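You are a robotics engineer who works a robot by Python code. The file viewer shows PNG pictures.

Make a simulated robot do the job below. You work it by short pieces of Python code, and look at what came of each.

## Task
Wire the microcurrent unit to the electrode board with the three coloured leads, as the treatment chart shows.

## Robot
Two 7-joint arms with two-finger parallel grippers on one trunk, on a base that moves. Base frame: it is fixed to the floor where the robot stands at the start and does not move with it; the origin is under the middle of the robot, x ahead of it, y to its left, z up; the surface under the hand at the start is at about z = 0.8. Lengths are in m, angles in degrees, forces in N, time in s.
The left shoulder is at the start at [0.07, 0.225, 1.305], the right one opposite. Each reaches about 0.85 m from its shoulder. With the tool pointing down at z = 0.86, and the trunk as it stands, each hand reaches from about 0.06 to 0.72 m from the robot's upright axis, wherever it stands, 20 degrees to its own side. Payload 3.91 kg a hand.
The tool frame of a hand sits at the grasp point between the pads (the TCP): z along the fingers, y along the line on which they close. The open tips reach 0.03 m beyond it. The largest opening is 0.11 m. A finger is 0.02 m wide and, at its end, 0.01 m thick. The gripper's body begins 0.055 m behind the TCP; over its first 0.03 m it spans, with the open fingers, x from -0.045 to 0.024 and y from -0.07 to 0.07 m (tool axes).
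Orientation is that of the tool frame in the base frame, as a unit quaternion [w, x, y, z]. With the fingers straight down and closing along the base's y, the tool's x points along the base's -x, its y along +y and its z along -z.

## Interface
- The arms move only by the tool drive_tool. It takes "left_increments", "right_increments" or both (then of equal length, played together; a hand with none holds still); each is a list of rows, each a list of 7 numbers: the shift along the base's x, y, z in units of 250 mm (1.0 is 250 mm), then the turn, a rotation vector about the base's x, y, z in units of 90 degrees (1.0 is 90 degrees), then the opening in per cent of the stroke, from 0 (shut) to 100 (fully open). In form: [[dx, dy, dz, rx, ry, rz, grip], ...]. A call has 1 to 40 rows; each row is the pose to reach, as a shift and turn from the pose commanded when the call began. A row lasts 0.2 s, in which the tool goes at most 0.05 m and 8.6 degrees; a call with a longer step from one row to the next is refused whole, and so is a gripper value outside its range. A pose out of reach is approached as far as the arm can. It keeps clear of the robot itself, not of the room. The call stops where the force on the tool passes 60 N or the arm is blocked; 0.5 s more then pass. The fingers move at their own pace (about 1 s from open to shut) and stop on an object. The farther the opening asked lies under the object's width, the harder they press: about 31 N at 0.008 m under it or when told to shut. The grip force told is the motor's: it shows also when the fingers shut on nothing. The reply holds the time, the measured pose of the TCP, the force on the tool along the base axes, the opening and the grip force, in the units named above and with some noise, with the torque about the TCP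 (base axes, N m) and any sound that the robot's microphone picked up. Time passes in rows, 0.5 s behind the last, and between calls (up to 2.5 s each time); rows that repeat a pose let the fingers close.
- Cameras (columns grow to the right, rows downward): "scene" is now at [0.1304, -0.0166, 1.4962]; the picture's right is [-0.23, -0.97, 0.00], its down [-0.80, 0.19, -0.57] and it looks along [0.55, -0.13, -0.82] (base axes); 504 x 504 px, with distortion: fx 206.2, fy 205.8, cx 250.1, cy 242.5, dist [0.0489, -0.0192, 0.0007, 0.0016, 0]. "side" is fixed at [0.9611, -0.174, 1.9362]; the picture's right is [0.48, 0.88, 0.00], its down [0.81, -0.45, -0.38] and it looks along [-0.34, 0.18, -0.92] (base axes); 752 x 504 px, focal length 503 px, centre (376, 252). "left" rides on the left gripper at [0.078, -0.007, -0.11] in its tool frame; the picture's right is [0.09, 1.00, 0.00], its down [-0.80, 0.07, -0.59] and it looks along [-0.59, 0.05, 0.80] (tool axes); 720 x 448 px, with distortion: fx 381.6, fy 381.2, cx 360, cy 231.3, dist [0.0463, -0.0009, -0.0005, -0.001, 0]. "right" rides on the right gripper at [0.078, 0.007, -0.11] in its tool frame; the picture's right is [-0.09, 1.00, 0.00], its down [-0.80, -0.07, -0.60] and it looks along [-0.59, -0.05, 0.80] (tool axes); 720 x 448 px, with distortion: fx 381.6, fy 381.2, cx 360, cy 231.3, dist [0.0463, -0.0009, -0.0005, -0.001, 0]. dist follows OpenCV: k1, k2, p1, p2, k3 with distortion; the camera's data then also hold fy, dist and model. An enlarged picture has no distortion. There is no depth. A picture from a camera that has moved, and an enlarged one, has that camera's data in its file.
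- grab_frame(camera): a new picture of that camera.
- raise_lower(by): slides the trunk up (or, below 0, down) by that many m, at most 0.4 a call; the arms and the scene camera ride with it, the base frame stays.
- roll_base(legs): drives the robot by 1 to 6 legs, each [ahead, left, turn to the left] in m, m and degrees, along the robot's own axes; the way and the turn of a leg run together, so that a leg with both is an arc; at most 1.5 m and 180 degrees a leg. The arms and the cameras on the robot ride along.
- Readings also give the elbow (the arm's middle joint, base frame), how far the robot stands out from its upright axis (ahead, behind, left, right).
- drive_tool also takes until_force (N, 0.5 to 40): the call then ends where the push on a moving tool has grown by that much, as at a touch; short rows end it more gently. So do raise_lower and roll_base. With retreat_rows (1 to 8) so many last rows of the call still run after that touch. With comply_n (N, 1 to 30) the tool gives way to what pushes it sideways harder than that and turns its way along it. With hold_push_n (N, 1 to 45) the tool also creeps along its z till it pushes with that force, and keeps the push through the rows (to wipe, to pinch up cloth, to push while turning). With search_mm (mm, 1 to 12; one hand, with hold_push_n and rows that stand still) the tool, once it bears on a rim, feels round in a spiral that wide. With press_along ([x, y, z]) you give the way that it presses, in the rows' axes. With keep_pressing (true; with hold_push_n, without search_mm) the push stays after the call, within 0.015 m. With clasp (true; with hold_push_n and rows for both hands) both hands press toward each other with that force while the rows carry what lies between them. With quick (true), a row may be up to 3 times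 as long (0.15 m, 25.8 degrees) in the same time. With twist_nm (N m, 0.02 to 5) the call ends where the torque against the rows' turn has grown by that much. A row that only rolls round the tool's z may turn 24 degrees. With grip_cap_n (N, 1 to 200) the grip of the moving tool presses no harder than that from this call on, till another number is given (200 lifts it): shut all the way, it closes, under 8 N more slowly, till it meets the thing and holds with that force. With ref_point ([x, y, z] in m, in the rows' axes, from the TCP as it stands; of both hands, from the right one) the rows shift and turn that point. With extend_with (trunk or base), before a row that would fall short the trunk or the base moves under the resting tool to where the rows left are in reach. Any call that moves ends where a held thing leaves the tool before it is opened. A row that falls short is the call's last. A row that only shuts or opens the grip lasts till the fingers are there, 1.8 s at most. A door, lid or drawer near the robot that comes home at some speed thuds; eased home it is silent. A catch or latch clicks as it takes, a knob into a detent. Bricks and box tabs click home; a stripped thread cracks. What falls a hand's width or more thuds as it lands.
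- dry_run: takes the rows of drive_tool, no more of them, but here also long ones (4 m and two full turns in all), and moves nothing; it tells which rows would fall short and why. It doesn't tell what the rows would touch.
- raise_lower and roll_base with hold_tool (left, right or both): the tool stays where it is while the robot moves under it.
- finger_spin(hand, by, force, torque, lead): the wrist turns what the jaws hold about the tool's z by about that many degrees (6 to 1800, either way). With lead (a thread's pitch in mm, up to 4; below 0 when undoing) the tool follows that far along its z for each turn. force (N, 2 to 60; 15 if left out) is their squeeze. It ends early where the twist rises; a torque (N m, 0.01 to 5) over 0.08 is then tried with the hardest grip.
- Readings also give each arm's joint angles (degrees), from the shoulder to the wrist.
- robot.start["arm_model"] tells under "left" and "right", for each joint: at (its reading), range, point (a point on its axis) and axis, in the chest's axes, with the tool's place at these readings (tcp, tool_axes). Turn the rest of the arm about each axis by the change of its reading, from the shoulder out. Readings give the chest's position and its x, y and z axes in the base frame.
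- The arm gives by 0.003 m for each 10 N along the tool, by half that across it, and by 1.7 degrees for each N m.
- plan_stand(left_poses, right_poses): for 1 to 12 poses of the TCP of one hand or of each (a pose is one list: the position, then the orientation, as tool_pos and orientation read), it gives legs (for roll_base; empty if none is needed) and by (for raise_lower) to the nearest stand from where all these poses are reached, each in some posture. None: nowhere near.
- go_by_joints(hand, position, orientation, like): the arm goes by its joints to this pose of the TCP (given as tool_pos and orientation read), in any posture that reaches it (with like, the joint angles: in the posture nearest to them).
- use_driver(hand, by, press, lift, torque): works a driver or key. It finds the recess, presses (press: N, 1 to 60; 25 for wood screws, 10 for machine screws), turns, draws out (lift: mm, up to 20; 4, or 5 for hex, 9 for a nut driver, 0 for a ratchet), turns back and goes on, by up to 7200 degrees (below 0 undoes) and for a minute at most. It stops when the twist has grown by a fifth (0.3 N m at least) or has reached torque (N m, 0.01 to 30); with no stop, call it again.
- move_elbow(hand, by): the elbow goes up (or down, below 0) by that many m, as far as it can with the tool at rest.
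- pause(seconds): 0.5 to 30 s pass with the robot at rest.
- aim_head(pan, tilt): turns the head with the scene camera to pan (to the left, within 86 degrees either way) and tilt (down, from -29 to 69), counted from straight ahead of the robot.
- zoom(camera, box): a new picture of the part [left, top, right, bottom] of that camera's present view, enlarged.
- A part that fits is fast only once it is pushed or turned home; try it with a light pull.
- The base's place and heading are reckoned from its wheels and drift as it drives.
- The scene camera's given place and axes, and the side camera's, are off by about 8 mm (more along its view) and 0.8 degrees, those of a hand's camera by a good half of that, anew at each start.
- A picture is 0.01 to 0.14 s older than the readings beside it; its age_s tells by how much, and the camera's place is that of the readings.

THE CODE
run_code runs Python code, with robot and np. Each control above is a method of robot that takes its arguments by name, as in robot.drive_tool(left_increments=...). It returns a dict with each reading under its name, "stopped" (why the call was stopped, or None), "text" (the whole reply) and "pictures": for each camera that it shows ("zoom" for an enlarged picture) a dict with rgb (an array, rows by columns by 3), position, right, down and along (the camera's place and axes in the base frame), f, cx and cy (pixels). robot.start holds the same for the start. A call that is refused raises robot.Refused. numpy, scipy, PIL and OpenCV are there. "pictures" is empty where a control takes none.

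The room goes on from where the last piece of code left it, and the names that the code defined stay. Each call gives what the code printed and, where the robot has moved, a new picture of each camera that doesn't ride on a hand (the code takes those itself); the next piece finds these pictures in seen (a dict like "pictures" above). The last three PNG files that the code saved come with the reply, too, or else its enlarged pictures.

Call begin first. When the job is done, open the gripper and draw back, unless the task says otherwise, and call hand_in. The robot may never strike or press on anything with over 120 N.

Request:
begin()

```text
The code runs in /workdir/runs/start0.
t: 0.0
left_tool_pos: [0.3718, 0.4631, 1.0976]
left_orientation: [-0.001, -0.001, 1.0, -0.001]
left_wrist_force: [-0.8, -0.5, -0.8]
left_wrist_torque: [-0.01, 0.01, 0.03]
left_grip_width: 0.1101
left_gripper_force: 0.1
left_joint angles: [-1.9, 124.9, -13.6, 113.2, -61.1, 25.9, 116.3]
left_elbow: [0.0973, 0.4742, 1.4722]
right_tool_pos: [0.4396, -0.2159, 1.2002]
right_orientation: [-0.001, 0.0, 1.0, -0.001]
right_wrist_force: [0.1, -0.5, 0.0]
right_wrist_torque: [0.01, 0.03, 0.0]
right_grip_width: 0.11
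right_gripper_force: 0.1
right_joint angles: [-28.5, 142.6, 42.0, 113.6, -68.9, 39.8, 153.4]
right_elbow: [0.1979, -0.396, 1.5124]
trunk travel left (down, up): [-0.8, 0.14]
robot x, y, heading: [-0.002, -0.0008, 0.2]
stands out: [0.491, 0.265, 0.548, 0.473]
chest position: [0.0047, 0.0011, 1.305]
chest axes: [[1.0, 0.0, -0.0031], [0.0, 1.0, -0.0009], [0.0031, 0.0009, 1.0]]
head pan, tilt: [-13.3, 55.2]
at 0 s; pictures: scene, side
```

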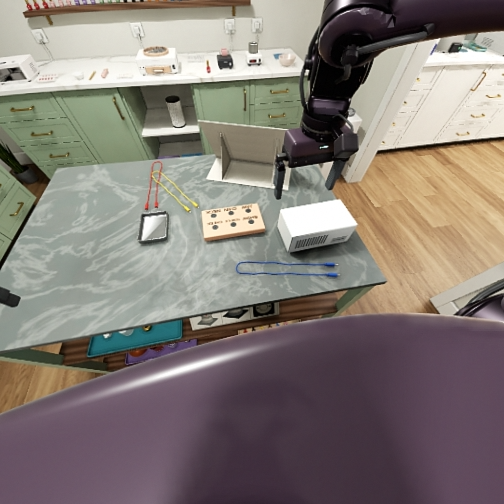

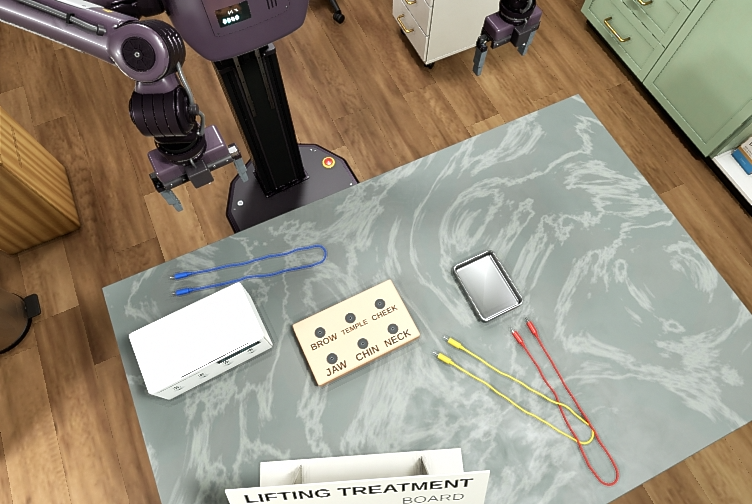

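```python
from PIL import Image
import cv2
def save(p,name):
    Image.fromarray(np.asarray(p['rgb']).astype(np.uint8)).save(name)
r=robot.zoom(camera='side',box=[110,260,290,410]); save(r['pictures']['zoom'],'a.png')
r=robot.zoom(camera='side',box=[200,380,500,504]); save(r['pictures']['zoom'],'b.png')
r=robot.zoom(camera='scene',box=[130,110,380,300]); save(r['pictures']['zoom'],'c.png')
print(r['text'])
print({k:v for k,v in r['pictures']['zoom'].items() if k!='rgb'})
print(robot.start.keys())
print(robot.start['arm_model'])
```

```text
2.05 times; it has an f, cx and cy of its own
{'position': array([ 0.1304, -0.0166,  1.4962]), 'right': array([-0.2299, -0.9732,  0.0016]), 'down': array([-0.8013,  0.1884, -0.5679]), 'along': array([ 0.5524, -0.1319, -0.8231]), 'f': 422.3, 'cx': 243.0, 'cy': 327.0, 'age_s': 0.013}
dict_keys(['stopped', 'text', 't', 'left_tool_pos', 'left_orientation', 'left_wrist_force', 'left_wrist_torque', 'left_grip_width', 'left_gripper_force', 'left_joint angles', 'left_elbow', 'right_tool_pos', 'right_orientation', 'right_wrist_force', 'right_wrist_torque', 'right_grip_width', 'right_gripper_force', 'right_joint angles', 'right_elbow', 'trunk travel left (down, up)', 'robot x, y, heading', 'stands out', 'chest position', 'chest axes', 'head pan, tilt', 'pictures', 'arm_model'])
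{'left': {'at': [-1.9, 124.94, -13.63, 113.24, -61.13, 25.9, 116.32], 'range': [[-66.0, 170.0], [-23.0, 147.0], [-147.0, 147.0], [2.0, 144.0], [-84.0, 84.0], [-115.0, 115.0], [-172.0, 172.0]], 'point': [[0.0659, 0.1538, 0.0005], [0.0659, 0.2238, 0.0006], [0.0675, 0.2975, 0.0522], [0.0904, 0.4723, 0.1681], [0.3492, 0.4316, 0.0543], [0.3641, 0.461, -0.0131], [0.3644, 0.4611, -0.0681]], 'axis': [[0.0, -1.0, -0.0009], [0.9996, 0.0, -0.03], [-0.0172, -0.8192, -0.5732], [-0.2594, 0.5573, -0.7887], [-0.3969, -0.8061, -0.439], [-0.8963, 0.4435, -0.004], [-0.0047, -0.0005, 1.0]], 'slides': [False, False, False, False, False, False, False], 'tcp': [0.365, 0.4611, -0.2031], 'tool_axes': [[-1.0, 0.0002, -0.0047], [0.0002, 1.0, 0.0005], [0.0047, 0.0005, -1.0]]}, 'right': {'at': [-28.46, 142.57, 41.99, 113.58, -68.85, 39.75, 153.4], 'range': [[-66.0, 170.0], [-23.0, 147.0], [-147.0, 147.0], [2.0, 144.0], [-84.0, 84.0], [-115.0, 115.0], [-172.0, 172.0]], 'point': [[0.0659, -0.1562, 0.0003], [0.0659, -0.2262, 0.0002], [0.0998, -0.281, 0.0631], [0.1957, -0.3981, 0.2099], [0.3878, -0.1969, 0.1448], [0.431, -0.2184, 0.0874], [0.4313, -0.2183, 0.0324]], 'axis': [[0.0, -1.0, -0.0009], [-0.8806, -0.0004, 0.4738], [0.3763, -0.6084, 0.6987], [-0.3751, 0.5895, 0.7154], [0.6837, -0.3451, 0.643], [0.4485, 0.8938, 0.0029], [0.0053, 0.0005, -1.0]], 'slides': [False, False, False, False, False, False, False], 'tcp': [0.432, -0.2182, -0.1026], 'tool_axes': [[-1.0, 0.0007, -0.0053], [0.0007, 1.0, 0.0005], [0.0053, 0.0005, -1.0]]}}
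at 0 s; pictures: a.png, b.png, c.png
```

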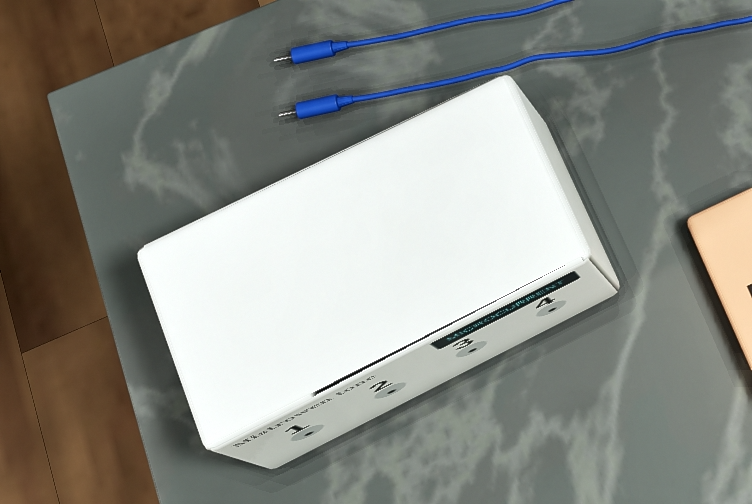

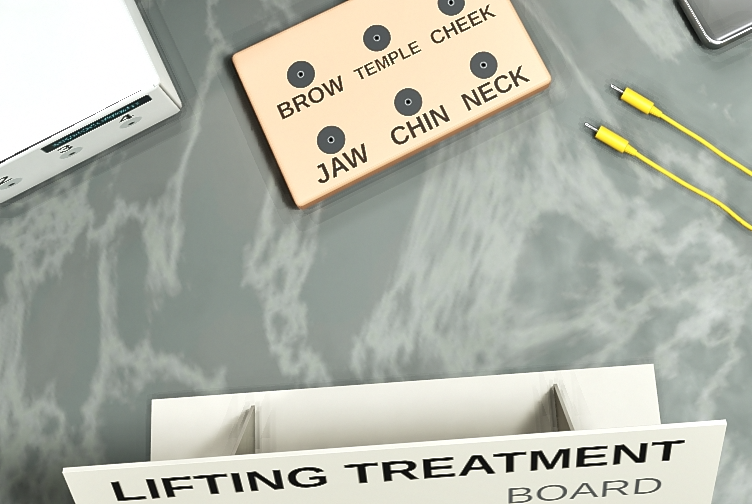

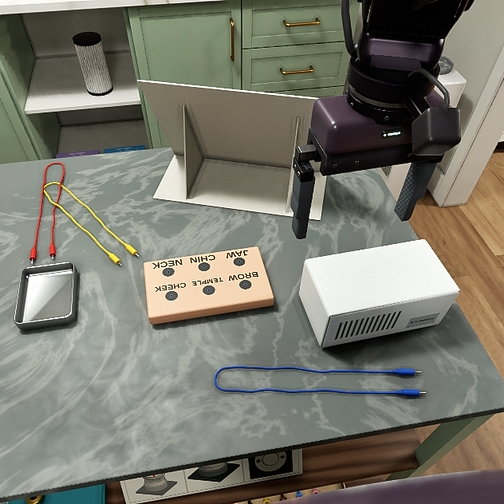

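```python
from scipy.spatial.transform import Rotation as Rot
np.set_printoptions(precision=4,suppress=True,linewidth=160)
def KD(p):
    K=np.array([[p['f'],0,p['cx']],[0,p.get('fy',p['f']),p['cy']],[0,0,1.]])
    D=np.array(p.get('dist',[0,0,0,0,0]),float)
    return K,D
def ray(p,u,v):
    K,D=KD(p)
    x,y=cv2.undistortPoints(np.array([[[u,v]]],float),K,D)[0,0]
    d=x*np.array(p['right'])+y*np.array(p['down'])+np.array(p['along'])
    return np.array(p['position'],float),d/np.linalg.norm(d)
def onz(p,u,v,z):
    o,d=ray(p,u,v); return o+d*(z-o[2])/d[2]
def proj(p,P):
    K,D=KD(p); P=np.atleast_2d(P)-np.array(p['position'])
    c=np.stack([P@np.array(p['right']),P@np.array(p['down']),P@np.array(p['along'])],1)
    return cv2.projectPoints(c,np.zeros(3),np.zeros(3),K,D)[0][:,0]
def tri(obs):
    A=np.zeros((3,3));b=np.zeros(3);R=[]
    for p,u,v in obs:
        o,d=ray(p,u,v);M=np.eye(3)-np.outer(d,d);A+=M;b+=M@o;R.append((M,o))
    X=np.linalg.solve(A,b)
    return X,[round(float(np.linalg.norm(M@(X-o))),4) for M,o in R]
S0=robot.start['pictures']
print({k:v for k,v in S0['scene'].items() if k!='rgb'})
print({k:v for k,v in S0['side'].items() if k!='rgb'})
sd=S0['side'];sc=S0['scene']
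for n,a,b in [('corner near right',(103,288),(387,283)),('corner near left',(578,95),(0,352)),('chin',(362,343),(231,212)),('brow',(320,332),(250,224)),('cheek',(380,303),(214,226)),('unit top',(243,283),(292,232))]:
    print(n,tri([(sd,*a),(sc,*b)]),onz(sd,*a,0.8))
for a in [(103,288),(578,95),(160,503),(751,315),(751,410),(600,500)]: print(a,onz(sd,*a,0.8))
for a in [(57,168),(387,283),(322,160),(215,155)]: print(a,onz(sc,*a,0.8))
ims=[]
pics={}
for pan,tilt in [(60,35),(0,25),(-60,35)]:
    robot.aim_head(pan=pan,tilt=tilt)
    p=robot.grab_frame(camera='scene')['pictures']['scene']; pics[(pan,tilt)]=p
    save(p,f'h{pan}.png')
```

```text
{'position': array([ 0.1304, -0.0166,  1.4962]), 'right': array([-0.2299, -0.9732,  0.0016]), 'down': array([-0.8013,  0.1884, -0.5679]), 'along': array([ 0.5524, -0.1319, -0.8231]), 'f': 206.2, 'cx': 250.1, 'cy': 242.5, 'fy': 205.8, 'dist': array([ 0.0489, -0.0192,  0.0007,  0.0016,  0.    ]), 'model': 'radial', 'age_s': 0.013}
{'position': array([ 0.9611, -0.174 ,  1.9362]), 'right': array([0.483 , 0.8756, 0.    ]), 'down': array([ 0.809 , -0.4462, -0.3826]), 'along': array([-0.335 ,  0.1848, -0.9239]), 'f': 503.3, 'cx': 376.0, 'cy': 252.0, 'age_s': 0.091}
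corner near right (array([ 0.3166, -0.5595,  0.8002]), [0.001, 0.001]) [ 0.3172 -0.5587  0.8   ]
corner near left (array([0.4032, 0.7666, 0.7622]), [0.0348, 0.0348]) [0.4054 0.7798 0.8   ]
chin (array([ 0.7396, -0.0822,  0.845 ]), [0.0042, 0.0042]) [ 0.7298 -0.0827  0.8   ]
brow (array([ 0.6696, -0.1502,  0.8286]), [0.0054, 0.0054]) [ 0.6609 -0.155   0.8   ]
cheek (array([ 0.6791, -0.0025,  0.845 ]), [0.0054, 0.0054]) [ 0.667 -0.001  0.8  ]
unit top (array([ 0.5213, -0.2555,  0.9292]), [0.0029, 0.0029]) [ 0.4661 -0.2628  0.8   ]
(103, 288) [ 0.3172 -0.5587  0.8   ]
(578, 95) [0.4054 0.7798 0.8   ]
(160, 503) [ 0.8196 -0.5955  0.8   ]
(751, 315) [1.1086 0.7395 0.8   ]
(751, 410) [1.2646 0.5847 0.8   ]
(600, 500) [1.2457 0.1882 0.8   ]
(57, 168) [1.2977 0.755  0.8   ]
(387, 283) [ 0.3164 -0.5607  0.8   ]
(322, 160) [ 1.0516 -0.6471  0.8   ]
(215, 155) [ 1.2387 -0.0723  0.8   ]
at 5 s; pictures: scene, side, h60.png, h0.png, h-60.png
```

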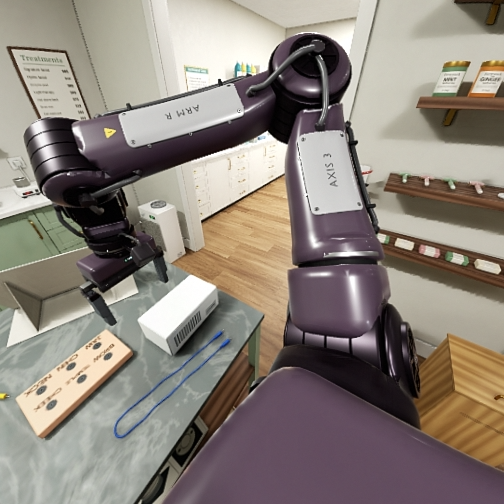

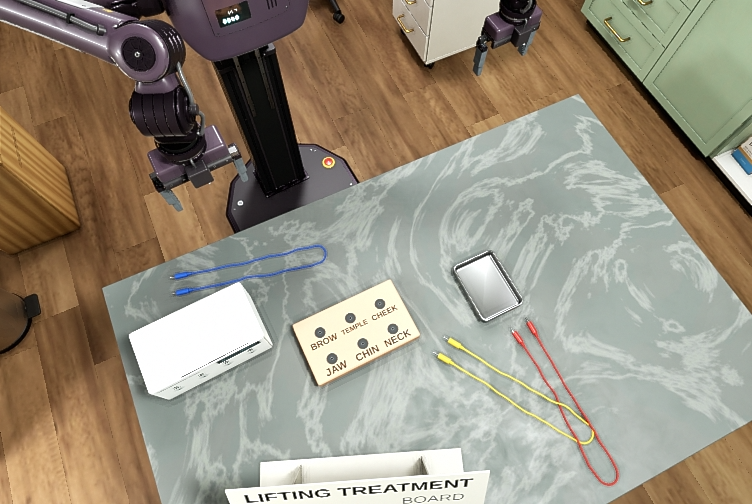

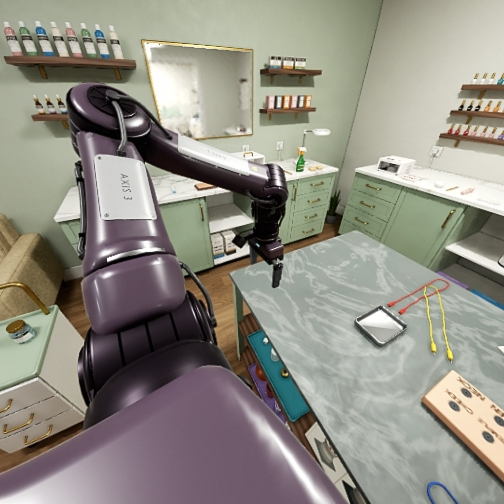

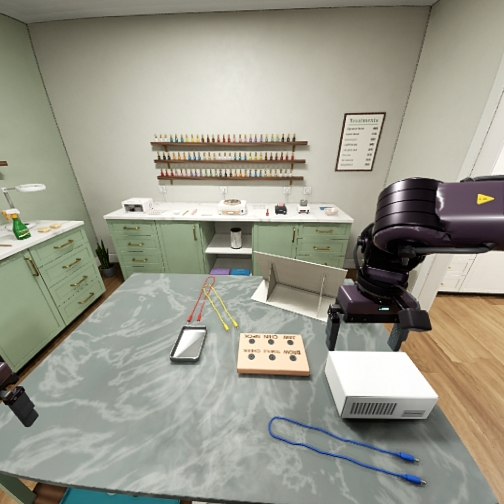

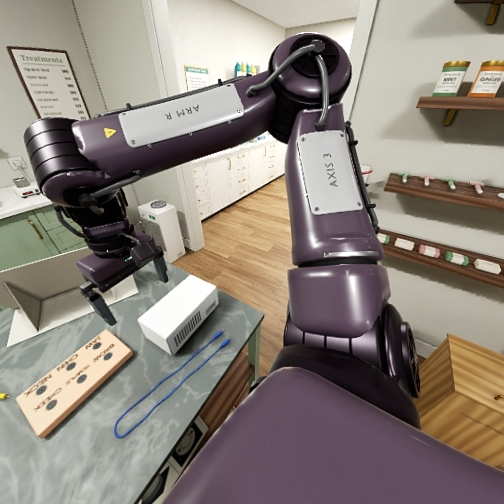

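```python
import time
p0=pics[(0,25)];pr=pics[(-60,35)];pl=pics[(60,35)]
print('far counter top',[onz(p0,*a,0.9) for a in [(103,216),(353,220)]])
print('left counter floor',[onz(p0,*a,0) for a in [(105,293),(10,378)]])
print('right things floor',[onz(pr,*a,0) for a in [(168,263),(186,254),(200,250),(203,222),(283,176),(440,345)]])
print('base front',[onz(sd,*a,0.2) for a in [(226,215),(232,180),(358,182),(345,160),(320,144),(236,234)]])
print('crate',[onz(sd,*a,0) for a in [(80,228),(25,252),(30,305)]])
print('chart',onz(sd,261,462,0.8),onz(sd,461,448,0.8))
print(tri([(sd,225,490),(p0,346,269)]),tri([(sd,490,470),(p0,253,251)]))
print('chart base',[onz(p0,*a,0.8) for a in [(250,299),(346,323)]])
r=robot.zoom(camera='side',box=[420,300,560,393]); zp=r['pictures']['zoom']; save(zp,'a.png')
r=robot.zoom(camera='side',box=[140,320,280,413]); zu=r['pictures']['zoom']; save(zu,'b.png')
robot.aim_head(pan=-86,tilt=45)
p=robot.grab_frame(camera='scene')['pictures']['scene']; pics[(-86,45)]=p; save(p,'c.png')
```

```text
far counter top [array([2.1474, 1.4592, 0.9   ]), array([ 2.0358, -0.9709,  0.9   ])]
left counter floor [array([2.0849, 1.662 , 0.    ]), array([1.1271, 1.7486, 0.    ])]
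right things floor [array([ 1.7807, -1.1532,  0.    ]), array([ 1.725 , -1.3732,  0.    ]), array([ 1.6351, -1.5165,  0.    ]), array([ 2.0622, -2.069 ,  0.    ]), array([ 1.888, -4.719,  0.   ]), array([-0.6891, -1.5295,  0.    ])]
base front [array([-0.0825, -0.258 ,  0.2   ]), array([-0.2153, -0.1778,  0.2   ]), array([0.0343, 0.2558, 0.2   ]), array([-0.0811,  0.2579,  0.2   ]), array([-0.1987,  0.2037,  0.2   ]), array([ 0.0106, -0.2556,  0.2   ])]
crate [array([-0.4449, -0.8344,  0.    ]), array([-0.4469, -1.0664,  0.    ]), array([-0.2073, -1.106 ,  0.    ])]
chart [ 0.8481 -0.3852  0.8   ] [ 1.0264 -0.0057  0.8   ]
(array([ 0.8867, -0.395 ,  1.0823]), [0.0023, 0.0023]) (array([ 1.0607, -0.0181,  1.0727]), [0.0054, 0.0054])
chart base [array([1.0307, 0.0018, 0.8   ]), array([ 0.8722, -0.4393,  0.8   ])]
at 7 s; pictures: scene, side, a.png, b.png, c.png
```

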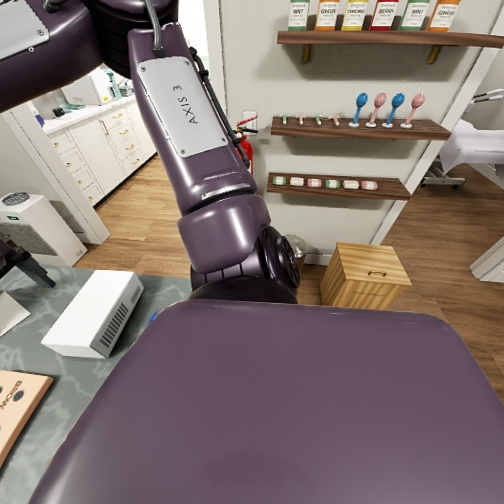

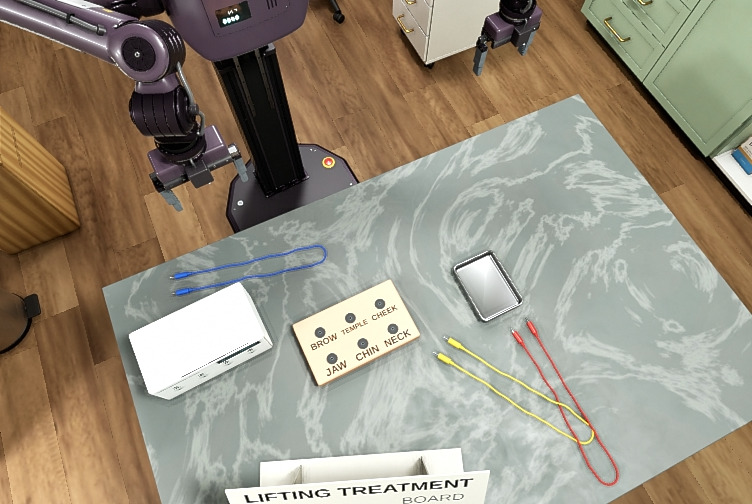

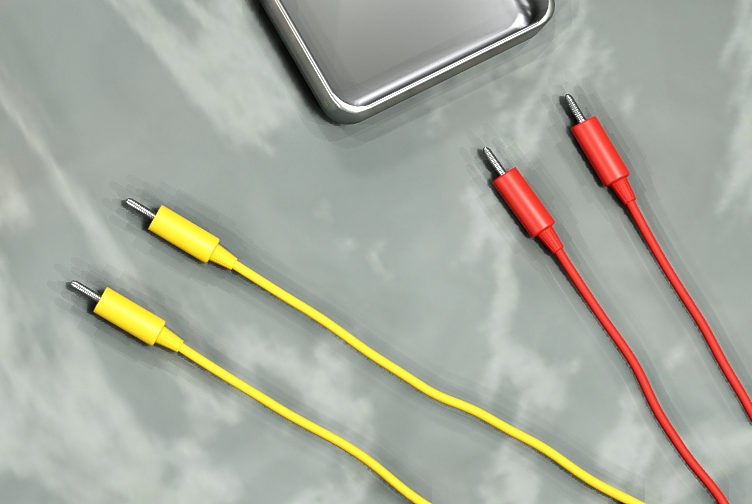

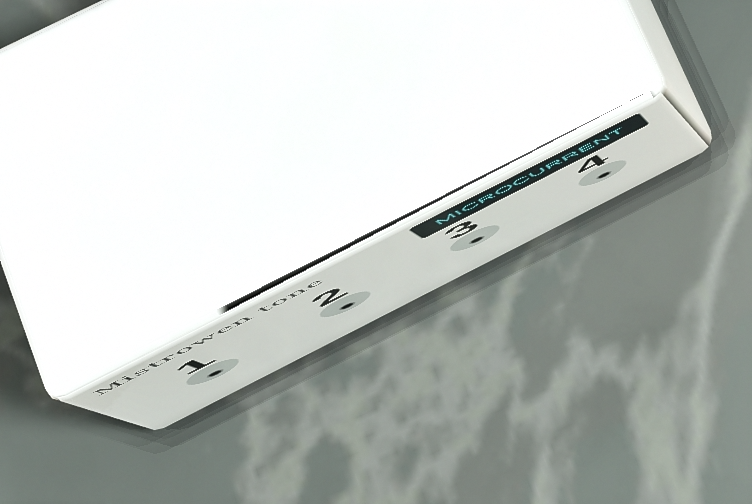

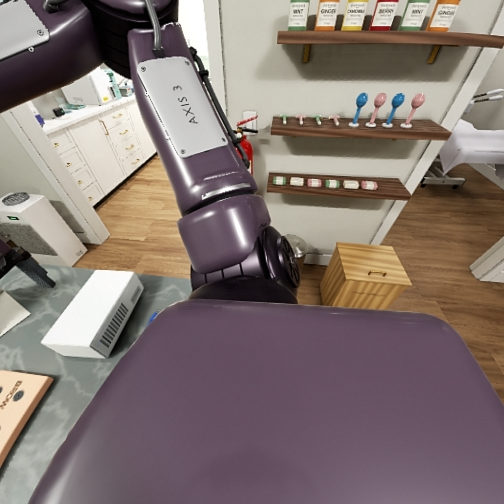

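```python
from scipy.optimize import least_squares
def q2R(q): return Rot.from_quat([q[1],q[2],q[3],q[0]]).as_matrix()
def R2q(R):
    x,y,z,w=Rot.from_matrix(R).as_quat(); return [float(w),float(x),float(y),float(z)]
def rv(v): return Rot.from_rotvec(v).as_matrix()
def Rz(a): return rv([0,0,np.radians(a)])
def Ry(a): return rv([0,np.radians(a),0])
def Rx(a): return rv([np.radians(a),0,0])
def unit(v): v=np.array(v,float); return v/np.linalg.norm(v)
ST={}
def upd(r):
    for k,v in r.items():
        if k not in('pictures',): ST[k]=v
    return r
def state(): return upd(robot.pause(seconds=0.5))
def pose(h): return np.array(ST[h+'_tool_pos'],float),q2R(ST[h+'_orientation'])
GR={'left':100,'right':100}
def brief(h):
    print(h,'pos',ST[h+'_tool_pos'],'q',ST[h+'_orientation'],'F',ST[h+'_wrist_force'],'w',ST[h+'_grip_width'],'gf',ST[h+'_gripper_force'],'j',ST[h+'_joint angles'],'stop',ST['stopped'])
def mkrows(h,p1,R1,step=0.04,astep=7,grip=None):
    p0,R0=pose(h)
    if R1 is None: R1=R0
    if p1 is None: p1=p0
    d=np.array(p1,float)-p0; w=Rot.from_matrix(R1@R0.T).as_rotvec()
    n=int(max(1,np.ceil(np.linalg.norm(d)/step),np.ceil(np.degrees(np.linalg.norm(w))/astep)))
    g=GR[h] if grip is None else grip
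    return [[*map(float,d*i/n/0.25),*map(float,w*i/n/(np.pi/2)),float(g)] for i in range(1,n+1)]
def drive(h,rows,**kw):
    r=upd(robot.drive_tool(**{h+'_increments':rows},**kw)); GR[h]=rows[-1][6]; return r
def move(h,p1=None,R1=None,step=0.04,astep=7,grip=None,**kw):
    for it in range(4):
        rows=mkrows(h,p1,R1,step,astep,grip)
        r=drive(h,rows[:40],**kw)
        if r['stopped']: print('STOP',r['stopped']); break
        if len(rows)<=40: break
    p,R=pose(h)
    e=0 if p1 is None else np.linalg.norm(p-p1); ea=0 if R1 is None else np.degrees(Rot.from_matrix(R1@R.T).magnitude())
    if e>0.003 or ea>1.5: print('off by',round(e,4),round(ea,1),r['text'][-300:])
    return r
def dry(h,p1,R1):
    rows=mkrows(h,p1,R1,0.08,14)
    return robot.dry_run(**{h+'_increments':rows})['text']
AM=robot.start['arm_model']
def fk(h,q):
    m=AM[h]; R=np.eye(3); t=np.zeros(3); pts=[]
    for i in range(7):
        P=np.array(m['point'][i]); a=unit(m['axis'][i]); pts.append(R@P+t)
        Ri=rv(a*np.radians(q[i]-m['at'][i])); t=t+R@(P-Ri@P); R=R@Ri
    return R@np.array(m['tcp'])+t, R@np.array(m['tool_axes']).T, np.array(pts)
def chest(): return np.array(ST['chest position']),np.array(ST['chest axes']).T
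def fkw(h,q,ch=None):
    c,C=ch or chest(); p,R,pts=fk(h,q); return C@p+c,C@R,pts@C.T+c
def grab(cam):
    r=upd(robot.grab_frame(camera=cam)); p=dict(r['pictures'][cam])
    if cam in('left','right'): p['tool']=pose(cam); p['hand']=cam
    return p
r=state(); print(r['text'])
for h in ('left','right'):
    print(fkw(h,ST[h+'_joint angles'])[:2])
    p=grab(h); save(p,h+'.png'); print({k:v for k,v in p.items() if k!='rgb'})
print(robot.grab_frame(camera='left').keys())
robot.aim_head(pan=-10,tilt=50)
```

```text
t: 7.1
left_tool_pos: [0.372, 0.4633, 1.0975]
left_orientation: [-0.002, -0.001, 1.0, -0.001]
left_wrist_force: [-0.2, -1.0, 0.0]
left_mean force: [0.24, 0.1, 0.22]
left_wrist_torque: [0.02, 0.04, 0.02]
left_grip_width: 0.1101
left_gripper_force: 0.1
left_joint angles: [-2.1, 124.9, -13.5, 113.1, -61.2, 26.0, 116.2]
left_elbow: [0.0966, 0.4736, 1.4729]
right_tool_pos: [0.4394, -0.2161, 1.2003]
right_orientation: [-0.001, 0.0, 1.0, -0.001]
right_wrist_force: [-0.3, 0.1, 0.6]
right_mean force: [0.06, -0.08, 0.22]
right_wrist_torque: [-0.04, -0.01, -0.01]
right_grip_width: 0.11
right_gripper_force: 0.1
right_joint angles: [-28.5, 142.6, 42.0, 113.5, -68.9, 39.8, 153.4]
right_elbow: [0.1985, -0.3994, 1.5127]
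trunk travel left (down, up): [-0.8, 0.14]
robot x, y, heading: [-0.002, -0.0008, 0.2]
stands out: [0.491, 0.265, 0.548, 0.473]
chest position: [0.0046, 0.0011, 1.305]
chest axes: [[1.0, 0.0, -0.0031], [0.0, 1.0, -0.0009], [0.0031, 0.0009, 1.0]]
head pan, tilt: [-86.0, 44.9]
(array([0.3691, 0.4621, 1.1001]), array([[-1.    ,  0.0011, -0.0004],
       [ 0.0011,  1.    , -0.0016],
       [ 0.0004, -0.0016, -1.    ]]))
{'position': array([0.2938, 0.4576, 1.2082]), 'right': array([-0.0879,  0.9961, -0.0026]), 'down': array([0.8027, 0.0724, 0.592 ]), 'along': array([ 0.5898,  0.0499, -0.8059]), 'f': 381.6, 'cx': 360.0, 'cy': 231.3, 'fy': 381.2, 'dist': array([ 0.0463, -0.0009, -0.0005, -0.001 ,  0.    ]), 'model': 'radial', 'age_s': 0.016, 'tool': (array([0.372 , 0.4633, 1.0975]), array([[-1.   , -0.002, -0.004],
       [-0.002,  1.   , -0.002],
       [ 0.004, -0.002, -1.   ]])), 'hand': 'left'}
(array([ 0.4364, -0.2173,  1.2013]), array([[-1.    ,  0.0019,  0.0014],
       [ 0.0019,  1.    , -0.0005],
       [-0.0014, -0.0005, -1.    ]]))
{'position': array([ 0.3629, -0.2084,  1.3098]), 'right': array([ 0.0894,  0.996 , -0.0018]), 'down': array([ 0.8017, -0.0709,  0.5935]), 'along': array([ 0.5909, -0.0545, -0.8049]), 'f': 381.6, 'cx': 360.0, 'cy': 231.3, 'fy': 381.2, 'dist': array([ 0.0463, -0.0009, -0.0005, -0.001 ,  0.    ]), 'model': 'radial', 'age_s': 0.029, 'tool': (array([ 0.4394, -0.2161,  1.2003]), array([[-1.   , -0.   , -0.002],
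       [ 0.   ,  1.   , -0.002],
       [ 0.002, -0.002, -1.   ]])), 'hand': 'right'}
dict_keys(['stopped', 'text', 'taken', 'pictures'])
at 9 s; pictures: scene, side, left.png, right.png
```

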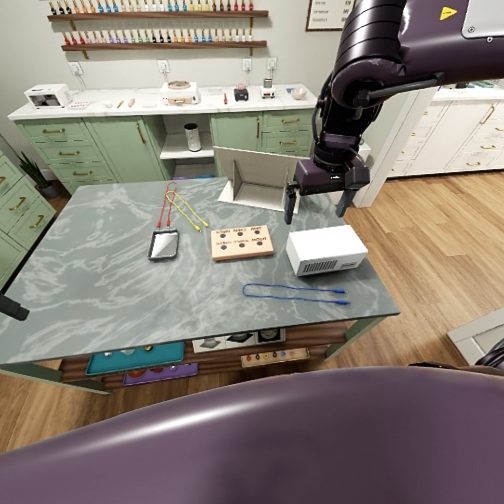

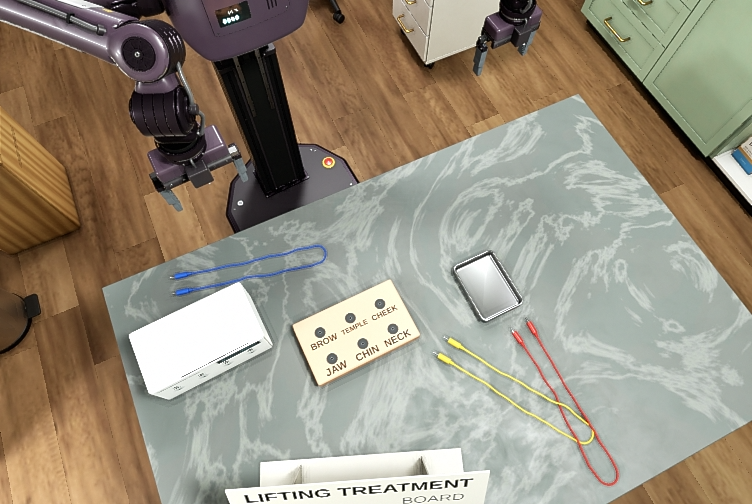

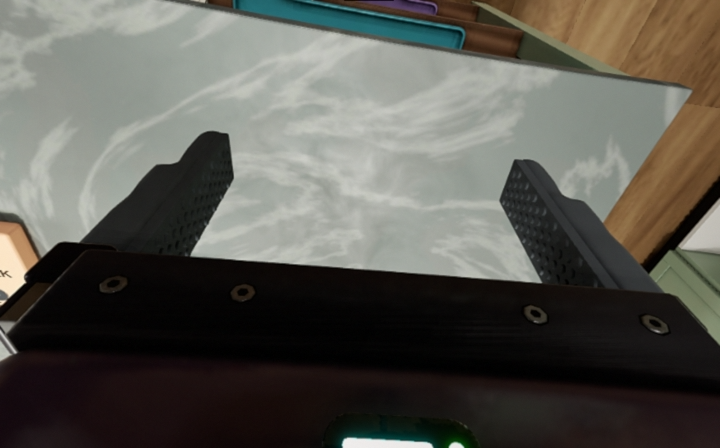

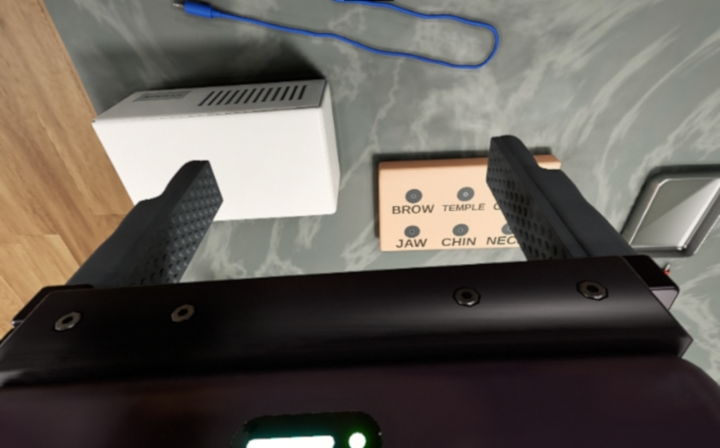

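```python
R0=np.diag([-1.,1,-1])
def camtool(p):
    t,R=p['tool']; C=np.stack([p['right'],p['down'],p['along']],1)
    return R.T@(p['position']-t),R.T@C
CT={h:camtool(grab(h)) for h in('left','right')}
print(CT)
def lookpos(h,T,R,d,up=0.22):
    c,C=CT[h]; v=unit(C@np.array([0,-up,1]))
    return np.array(T)-R@(c+v*d)
def still(h,n=2):
    return drive(h,[[0,0,0,0,0,0,float(GR[h])]]*n)
V={'left':[],'right':[]}
plan=[(0,20,0.33),(0,0,0.3),(-45,10,0.28),(-90,0,0.3),(-90,25,0.26),(-135,20,0.3),(-180,30,0.3),(-180,0,0.3)]
for a,t,d in plan:
    R=Rz(a)@Ry(t)@R0; p=lookpos('left',[0.55,0.42,0.8],R,d)
    print(a,t,p)
    r=move('left',p,R)
    if r['stopped']: break
    state(); V['left'].append(grab('left')); print(ST['left_joint angles'])
def sheet(ps,name,cols=3,s=0.6):
    ims=[cv2.resize(np.asarray(p['rgb']).astype(np.uint8),None,fx=s,fy=s,interpolation=cv2.INTER_AREA) for p in ps]
    while len(ims)%cols: ims.append(np.zeros_like(ims[0]))
    Image.fromarray(np.vstack([np.hstack(ims[i:i+cols]) for i in range(0,len(ims),cols)])).save(name)
sheet(V['left'],'a.png')
```

```text
{'left': (array([ 0.0787, -0.0058, -0.1104]), array([[ 0.0859, -0.8004, -0.5932],
       [ 0.9963,  0.0696,  0.0503],
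       [ 0.001 , -0.5954,  0.8033]])), 'right': (array([ 0.0767,  0.0075, -0.1094]), array([[-0.0895, -0.8004, -0.5926],
       [ 0.996 , -0.0722, -0.0529],
       [-0.0005, -0.595 ,  0.8037]]))}
0 20 [0.5628 0.4145 0.9984]
off by 0.049 4.7 l's z of: [280.0, -60.0]
trunk travel left (down, up): [-0.8, 0.14]
robot x, y, heading: [-0.0021, -0.0008, 0.2]
stands out: [0.625, 0.265, 0.494, 0.474]
chest position: [0.0046, 0.0008, 1.3045]
chest axes: [[1.0, 0.0, -0.003], [0.0, 1.0, -0.0007], [0.003, 0.0007, 1.0]]
head pan, tilt: [-10.1, 49.9]
[-65.0, 146.2, 24.5, 65.7, -66.6, 45.5, 111.9]
0 0 [0.5064 0.4155 0.9634]
off by 0.0046 0.2 's z of: [310.0, -50.0]
trunk travel left (down, up): [-0.8, 0.14]
robot x, y, heading: [-0.002, -0.0008, 0.2]
stands out: [0.554, 0.265, 0.528, 0.474]
chest position: [0.0046, 0.0006, 1.3048]
chest axes: [[1.0, 0.0, -0.0039], [0.0, 1.0, -0.0008], [0.0039, 0.0008, 1.0]]
head pan, tilt: [-10.1, 49.9]
[-61.7, 129.0, 29.5, 86.0, -53.2, 19.4, 122.3]
-45 10 [0.5405 0.4242 0.9491]
off by 0.0112 10.1 ol's z of: [260.0, -70.0]
trunk travel left (down, up): [-0.8, 0.14]
robot x, y, heading: [-0.002, -0.0008, 0.2]
stands out: [0.606, 0.265, 0.485, 0.474]
chest position: [0.005, 0.0003, 1.305]
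chest axes: [[1.0, 0.0, -0.0042], [0.0, 1.0, -0.0006], [0.0042, 0.0006, 1.0]]
head pan, tilt: [-10.1, 49.9]
[-66.2, 145.5, 19.7, 74.8, -46.8, 31.7, 93.5]
-90 0 [0.5455 0.4636 0.9634]
[-62.5, 143.2, 9.7, 72.8, -31.8, 36.6, 40.2]
-90 25 [0.5469 0.3911 0.9265]
off by 0.0468 14.4 's z of: [210.0, -130.0]
trunk travel left (down, up): [-0.8, 0.14]
robot x, y, heading: [-0.002, -0.0008, 0.2]
stands out: [0.616, 0.265, 0.51, 0.475]
chest position: [0.0052, 0.0006, 1.3049]
chest axes: [[1.0, 0.0, -0.0043], [0.0, 1.0, -0.0003], [0.0043, 0.0003, 1.0]]
head pan, tilt: [-10.1, 49.9]
[-65.5, 146.8, 16.9, 77.5, -42.2, 23.0, 43.1]
-135 20 [0.5363 0.4126 0.9685]
[-57.6, 137.4, 20.4, 94.5, -42.7, -0.6, 0.9]
-180 30 [0.506  0.4245 0.9633]
[-42.0, 123.3, -2.5, 106.1, -12.0, -5.7, -54.5]
-180 0 [0.5936 0.4245 0.9634]
off by 0.0133 3.3 's z of: [120.0, -220.0]
trunk travel left (down, up): [-0.8, 0.14]
robot x, y, heading: [-0.002, -0.0008, 0.2]
stands out: [0.677, 0.265, 0.494, 0.475]
chest position: [0.0035, 0.001, 1.3057]
chest axes: [[1.0, 0.0, -0.0036], [0.0, 1.0, -0.0007], [0.0036, 0.0007, 1.0]]
head pan, tilt: [-10.1, 49.9]
[-66.0, 146.0, 16.3, 70.3, -33.2, 33.8, -47.3]
at 27 s; pictures: scene, side, a.png
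```

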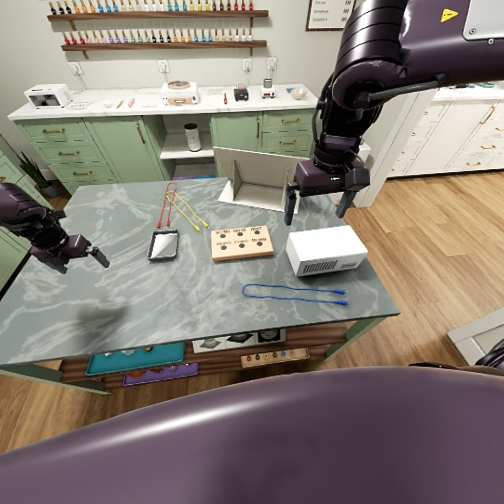

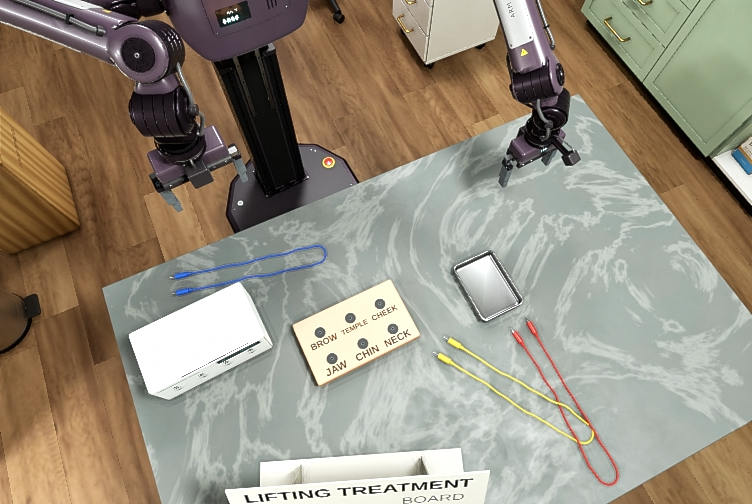

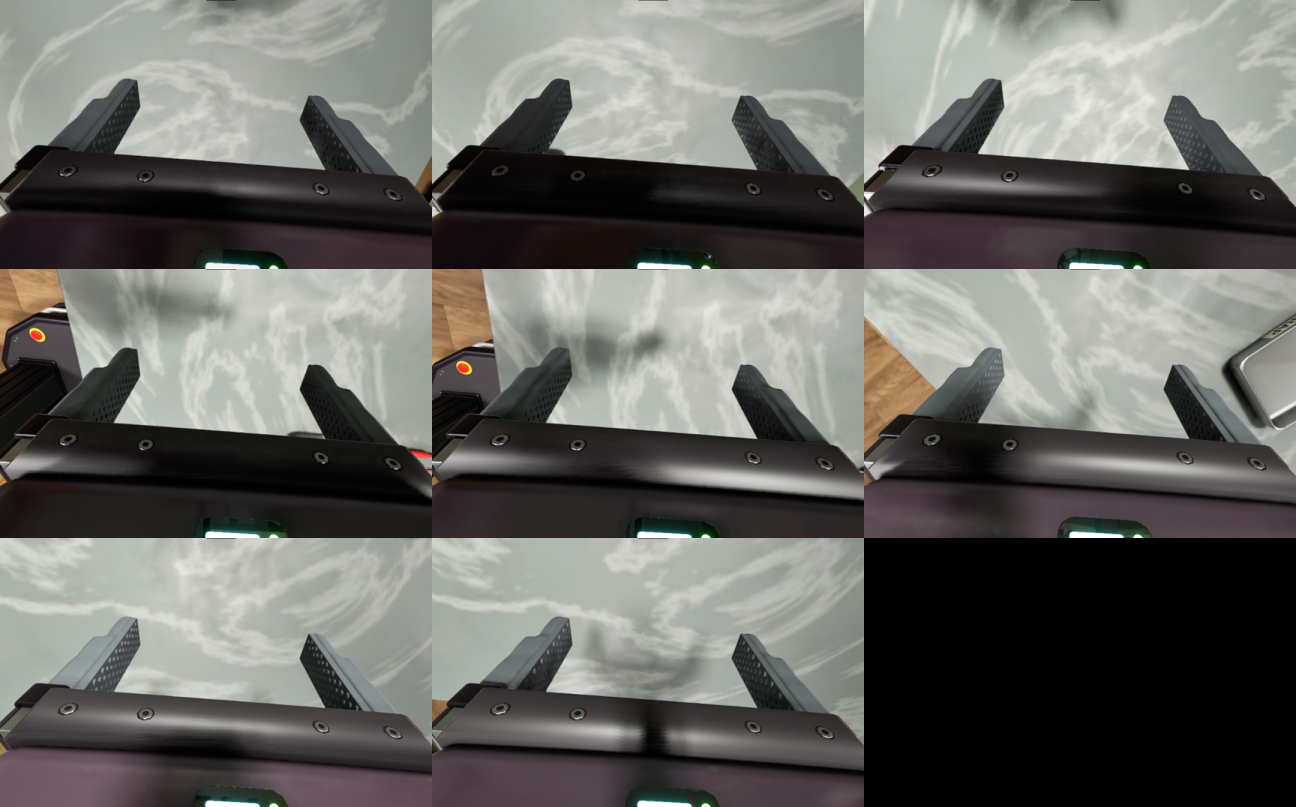

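```python
move('left',[0.45,0.42,1.08],Rz(-180)@Ry(10)@R0)
print(ST['text'][:900])
plan=[(0,5,0.36),(0,-15,0.36),(45,0,0.36),(90,0,0.36),(90,20,0.34),(135,20,0.34),(180,30,0.32),(180,5,0.34),(150,10,0.3)]
for a,t,d in plan:
    R=Rz(a)@Ry(t)@R0; p=lookpos('right',[0.50,-0.03,0.8],R,d)
    print(a,t,p)
    r=move('right',p,R)
    if r['stopped']: break
    state(); V['right'].append(grab('right')); print(ST['right_joint angles'])
sheet(V['right'],'a.png')
```

```text
off by 0.0034 0.3  [130.0, -230.0]
trunk travel left (down, up): [-0.8, 0.14]
robot x, y, heading: [-0.002, -0.0008, 0.2]
stands out: [0.529, 0.265, 0.549, 0.474]
chest position: [0.0036, 0.0014, 1.3048]
chest axes: [[1.0, 0.0001, -0.0029], [-0.0001, 1.0, -0.0008], [0.0029, 0.0008, 1.0]]
head pan, tilt: [-10.1, 49.9]
t: 28.6
left_tool_pos: [0.449, 0.4227, 1.0819]
left_orientation: [0.001, 0.996, 0.002, 0.088]
left_wrist_force: [0.3, 0.2, 0.2]
left_wrist_torque: [-0.02, -0.02, 0.02]
left_grip_width: 0.1101
left_gripper_force: 0.1
left_joint angles: [-16.8, 124.8, 0.2, 111.1, -50.6, 18.2, -53.5]
left_elbow: [0.1379, 0.4701, 1.463]
right_tool_pos: [0.4382, -0.216, 1.2003]
right_orientation: [-0.001, 0.0, 1.0, -0.001]
right_wrist_force: [-0.4, 0.3, -0.6]
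right_wrist_torque: [-0.01, -0.01, -0.01]
right_grip_width: 0.11
right_gripper_force: 0.1
right_joint angles: [-28.4, 142.6, 42.0, 113.6, -68.9, 39.8, 153.4]
right_elbow: [0.1996, -0.3974, 1.5132]
left joints allow a turn about the tool's z of: [130.0, -230.0]
trunk travel left (down, up): [-0.8, 0.14]
robot x, y, heading: [-0.002, -0.0008, 0.2]
stands out: [0.529, 0.265, 0.549, 0.474]
chest position: [0.0036, 0.0014, 1.3048]
chest axes: [[1.0, 0.0001, -
0 5 [ 0.4496 -0.0245  1.0245]
off by 0.1311 2.7 ol's z of: [10.0, -330.0]
trunk travel left (down, up): [-0.8, 0.14]
robot x, y, heading: [-0.002, -0.0008, 0.2]
stands out: [0.53, 0.265, 0.55, 0.444]
chest position: [0.0056, 0.0023, 1.3045]
chest axes: [[1.0, 0.0, -0.0042], [0.0, 1.0, -0.0012], [0.0042, 0.0012, 1.0]]
head pan, tilt: [-10.1, 49.9]
[-65.7, 146.1, 74.4, 108.0, -82.6, 20.5, 162.6]
0 -15 [ 0.3759 -0.0245  0.9937]
off by 0.1466 15.2 ol's z of: [0.0, -340.0]
trunk travel left (down, up): [-0.8, 0.14]
robot x, y, heading: [-0.002, -0.0008, 0.2]
stands out: [0.529, 0.265, 0.55, 0.443]
chest position: [0.0051, 0.0024, 1.3052]
chest axes: [[1.0, 0.0, -0.0037], [0.0, 1.0, -0.0012], [0.0037, 0.0012, 1.0]]
head pan, tilt: [-10.1, 49.9]
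[-67.0, 146.4, 74.1, 111.7, -80.0, 16.8, 167.0]
45 0 [ 0.4468 -0.0754  1.0192]
off by 0.0817 42.0 e tool's z of: [0.0, -330.0]
trunk travel left (down, up): [-0.8, 0.14]
robot x, y, heading: [-0.002, -0.0008, 0.2]
stands out: [0.53, 0.265, 0.55, 0.444]
chest position: [0.0059, 0.0, 1.3052]
chest axes: [[1.0, 0.0, -0.0037], [0.0, 1.0, -0.0011], [0.0037, 0.0011, 1.0]]
head pan, tilt: [-10.1, 49.9]
[-66.4, 146.4, 72.5, 112.6, -77.9, 16.1, 164.9]
90 0 [ 0.4945 -0.0997  1.0192]
off by 0.0903 80.1 ol's z of: [10.0, -330.0]
trunk travel left (down, up): [-0.8, 0.14]
robot x, y, heading: [-0.002, -0.0008, 0.2]
stands out: [0.53, 0.265, 0.55, 0.446]
chest position: [0.006, -0.0001, 1.3052]
chest axes: [[1.0, 0.0, -0.0038], [0.0, 1.0, -0.0011], [0.0038, 0.0011, 1.0]]
head pan, tilt: [-10.1, 49.9]
[-66.4, 146.1, 71.1, 112.0, -76.2, 16.0, 157.2]
90 20 [ 0.4952 -0.0191  1.0099]
off by 0.133 81.6  tool's z of: [10.0, -320.0]
trunk travel left (down, up): [-0.8, 0.14]
robot x, y, heading: [-0.002, -0.0008, 0.2]
stands out: [0.53, 0.265, 0.55, 0.446]
chest position: [0.0059, 0.0, 1.3052]
chest axes: [[1.0, 0.0, -0.0037], [0.0, 1.0, -0.0012], [0.0037, 0.0012, 1.0]]
head pan, tilt: [-10.1, 49.9]
[-66.4, 146.3, 70.9, 111.9, -76.1, 16.0, 156.2]
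135 20 [ 0.4889 -0.0257  1.0099]
off by 0.1264 124.3  tool's z of: [10.0, -320.0]
trunk travel left (down, up): [-0.8, 0.14]
robot x, y, heading: [-0.002, -0.0008, 0.2]
stands out: [0.53, 0.265, 0.55, 0.446]
chest position: [0.0059, 0.0, 1.3052]
chest axes: [[1.0, 0.0, -0.0037], [0.0, 1.0, -0.0012], [0.0037, 0.0012, 1.0]]
head pan, tilt: [-10.1, 49.9]
[-66.3, 146.2, 70.7, 111.9, -76.0, 16.1, 155.1]
180 30 [ 0.4549 -0.0341  0.985 ]
off by 0.1284 167.3 tool's z of: [10.0, -320.0]
trunk travel left (down, up): [-0.8, 0.14]
robot x, y, heading: [-0.002, -0.0008, 0.2]
stands out: [0.529, 0.265, 0.55, 0.446]
chest position: [0.0058, 0.0, 1.3052]
chest axes: [[1.0, 0.0, -0.0037], [0.0, 1.0, -0.0011], [0.0037, 0.0011, 1.0]]
head pan, tilt: [-10.1, 49.9]
[-66.1, 146.2, 70.4, 112.3, -75.8, 15.7, 153.9]
180 5 [ 0.5438 -0.0348  1.0056]
off by 0.1528 163.3 e tool's z of: [20.0, -320.0]
trunk travel left (down, up): [-0.8, 0.14]
robot x, y, heading: [-0.002, -0.0008, 0.2]
stands out: [0.53, 0.265, 0.55, 0.445]
chest position: [0.006, 0.0, 1.3052]
chest axes: [[1.0, 0.0, -0.0038], [0.0, 1.0, -0.0012], [0.0038, 0.0012, 1.0]]
head pan, tilt: [-10.1, 49.9]
[-65.8, 146.5, 69.8, 111.9, -75.3, 15.9, 150.3]
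150 10 [ 0.5122 -0.0409  0.9698]
off by 0.1535 131.9  tool's z of: [20.0, -320.0]
trunk travel left (down, up): [-0.8, 0.14]
robot x, y, heading: [-0.002, -0.0008, 0.2]
stands out: [0.53, 0.265, 0.55, 0.444]
chest position: [0.0059, 0.0, 1.3052]
chest axes: [[1.0, 0.0, -0.0037], [0.0, 1.0, -0.0012], [0.0037, 0.0012, 1.0]]
head pan, tilt: [-10.1, 49.9]
[-65.8, 146.7, 69.5, 111.8, -75.1, 15.9, 148.8]
at 40 s; pictures: scene, side, a.png
```

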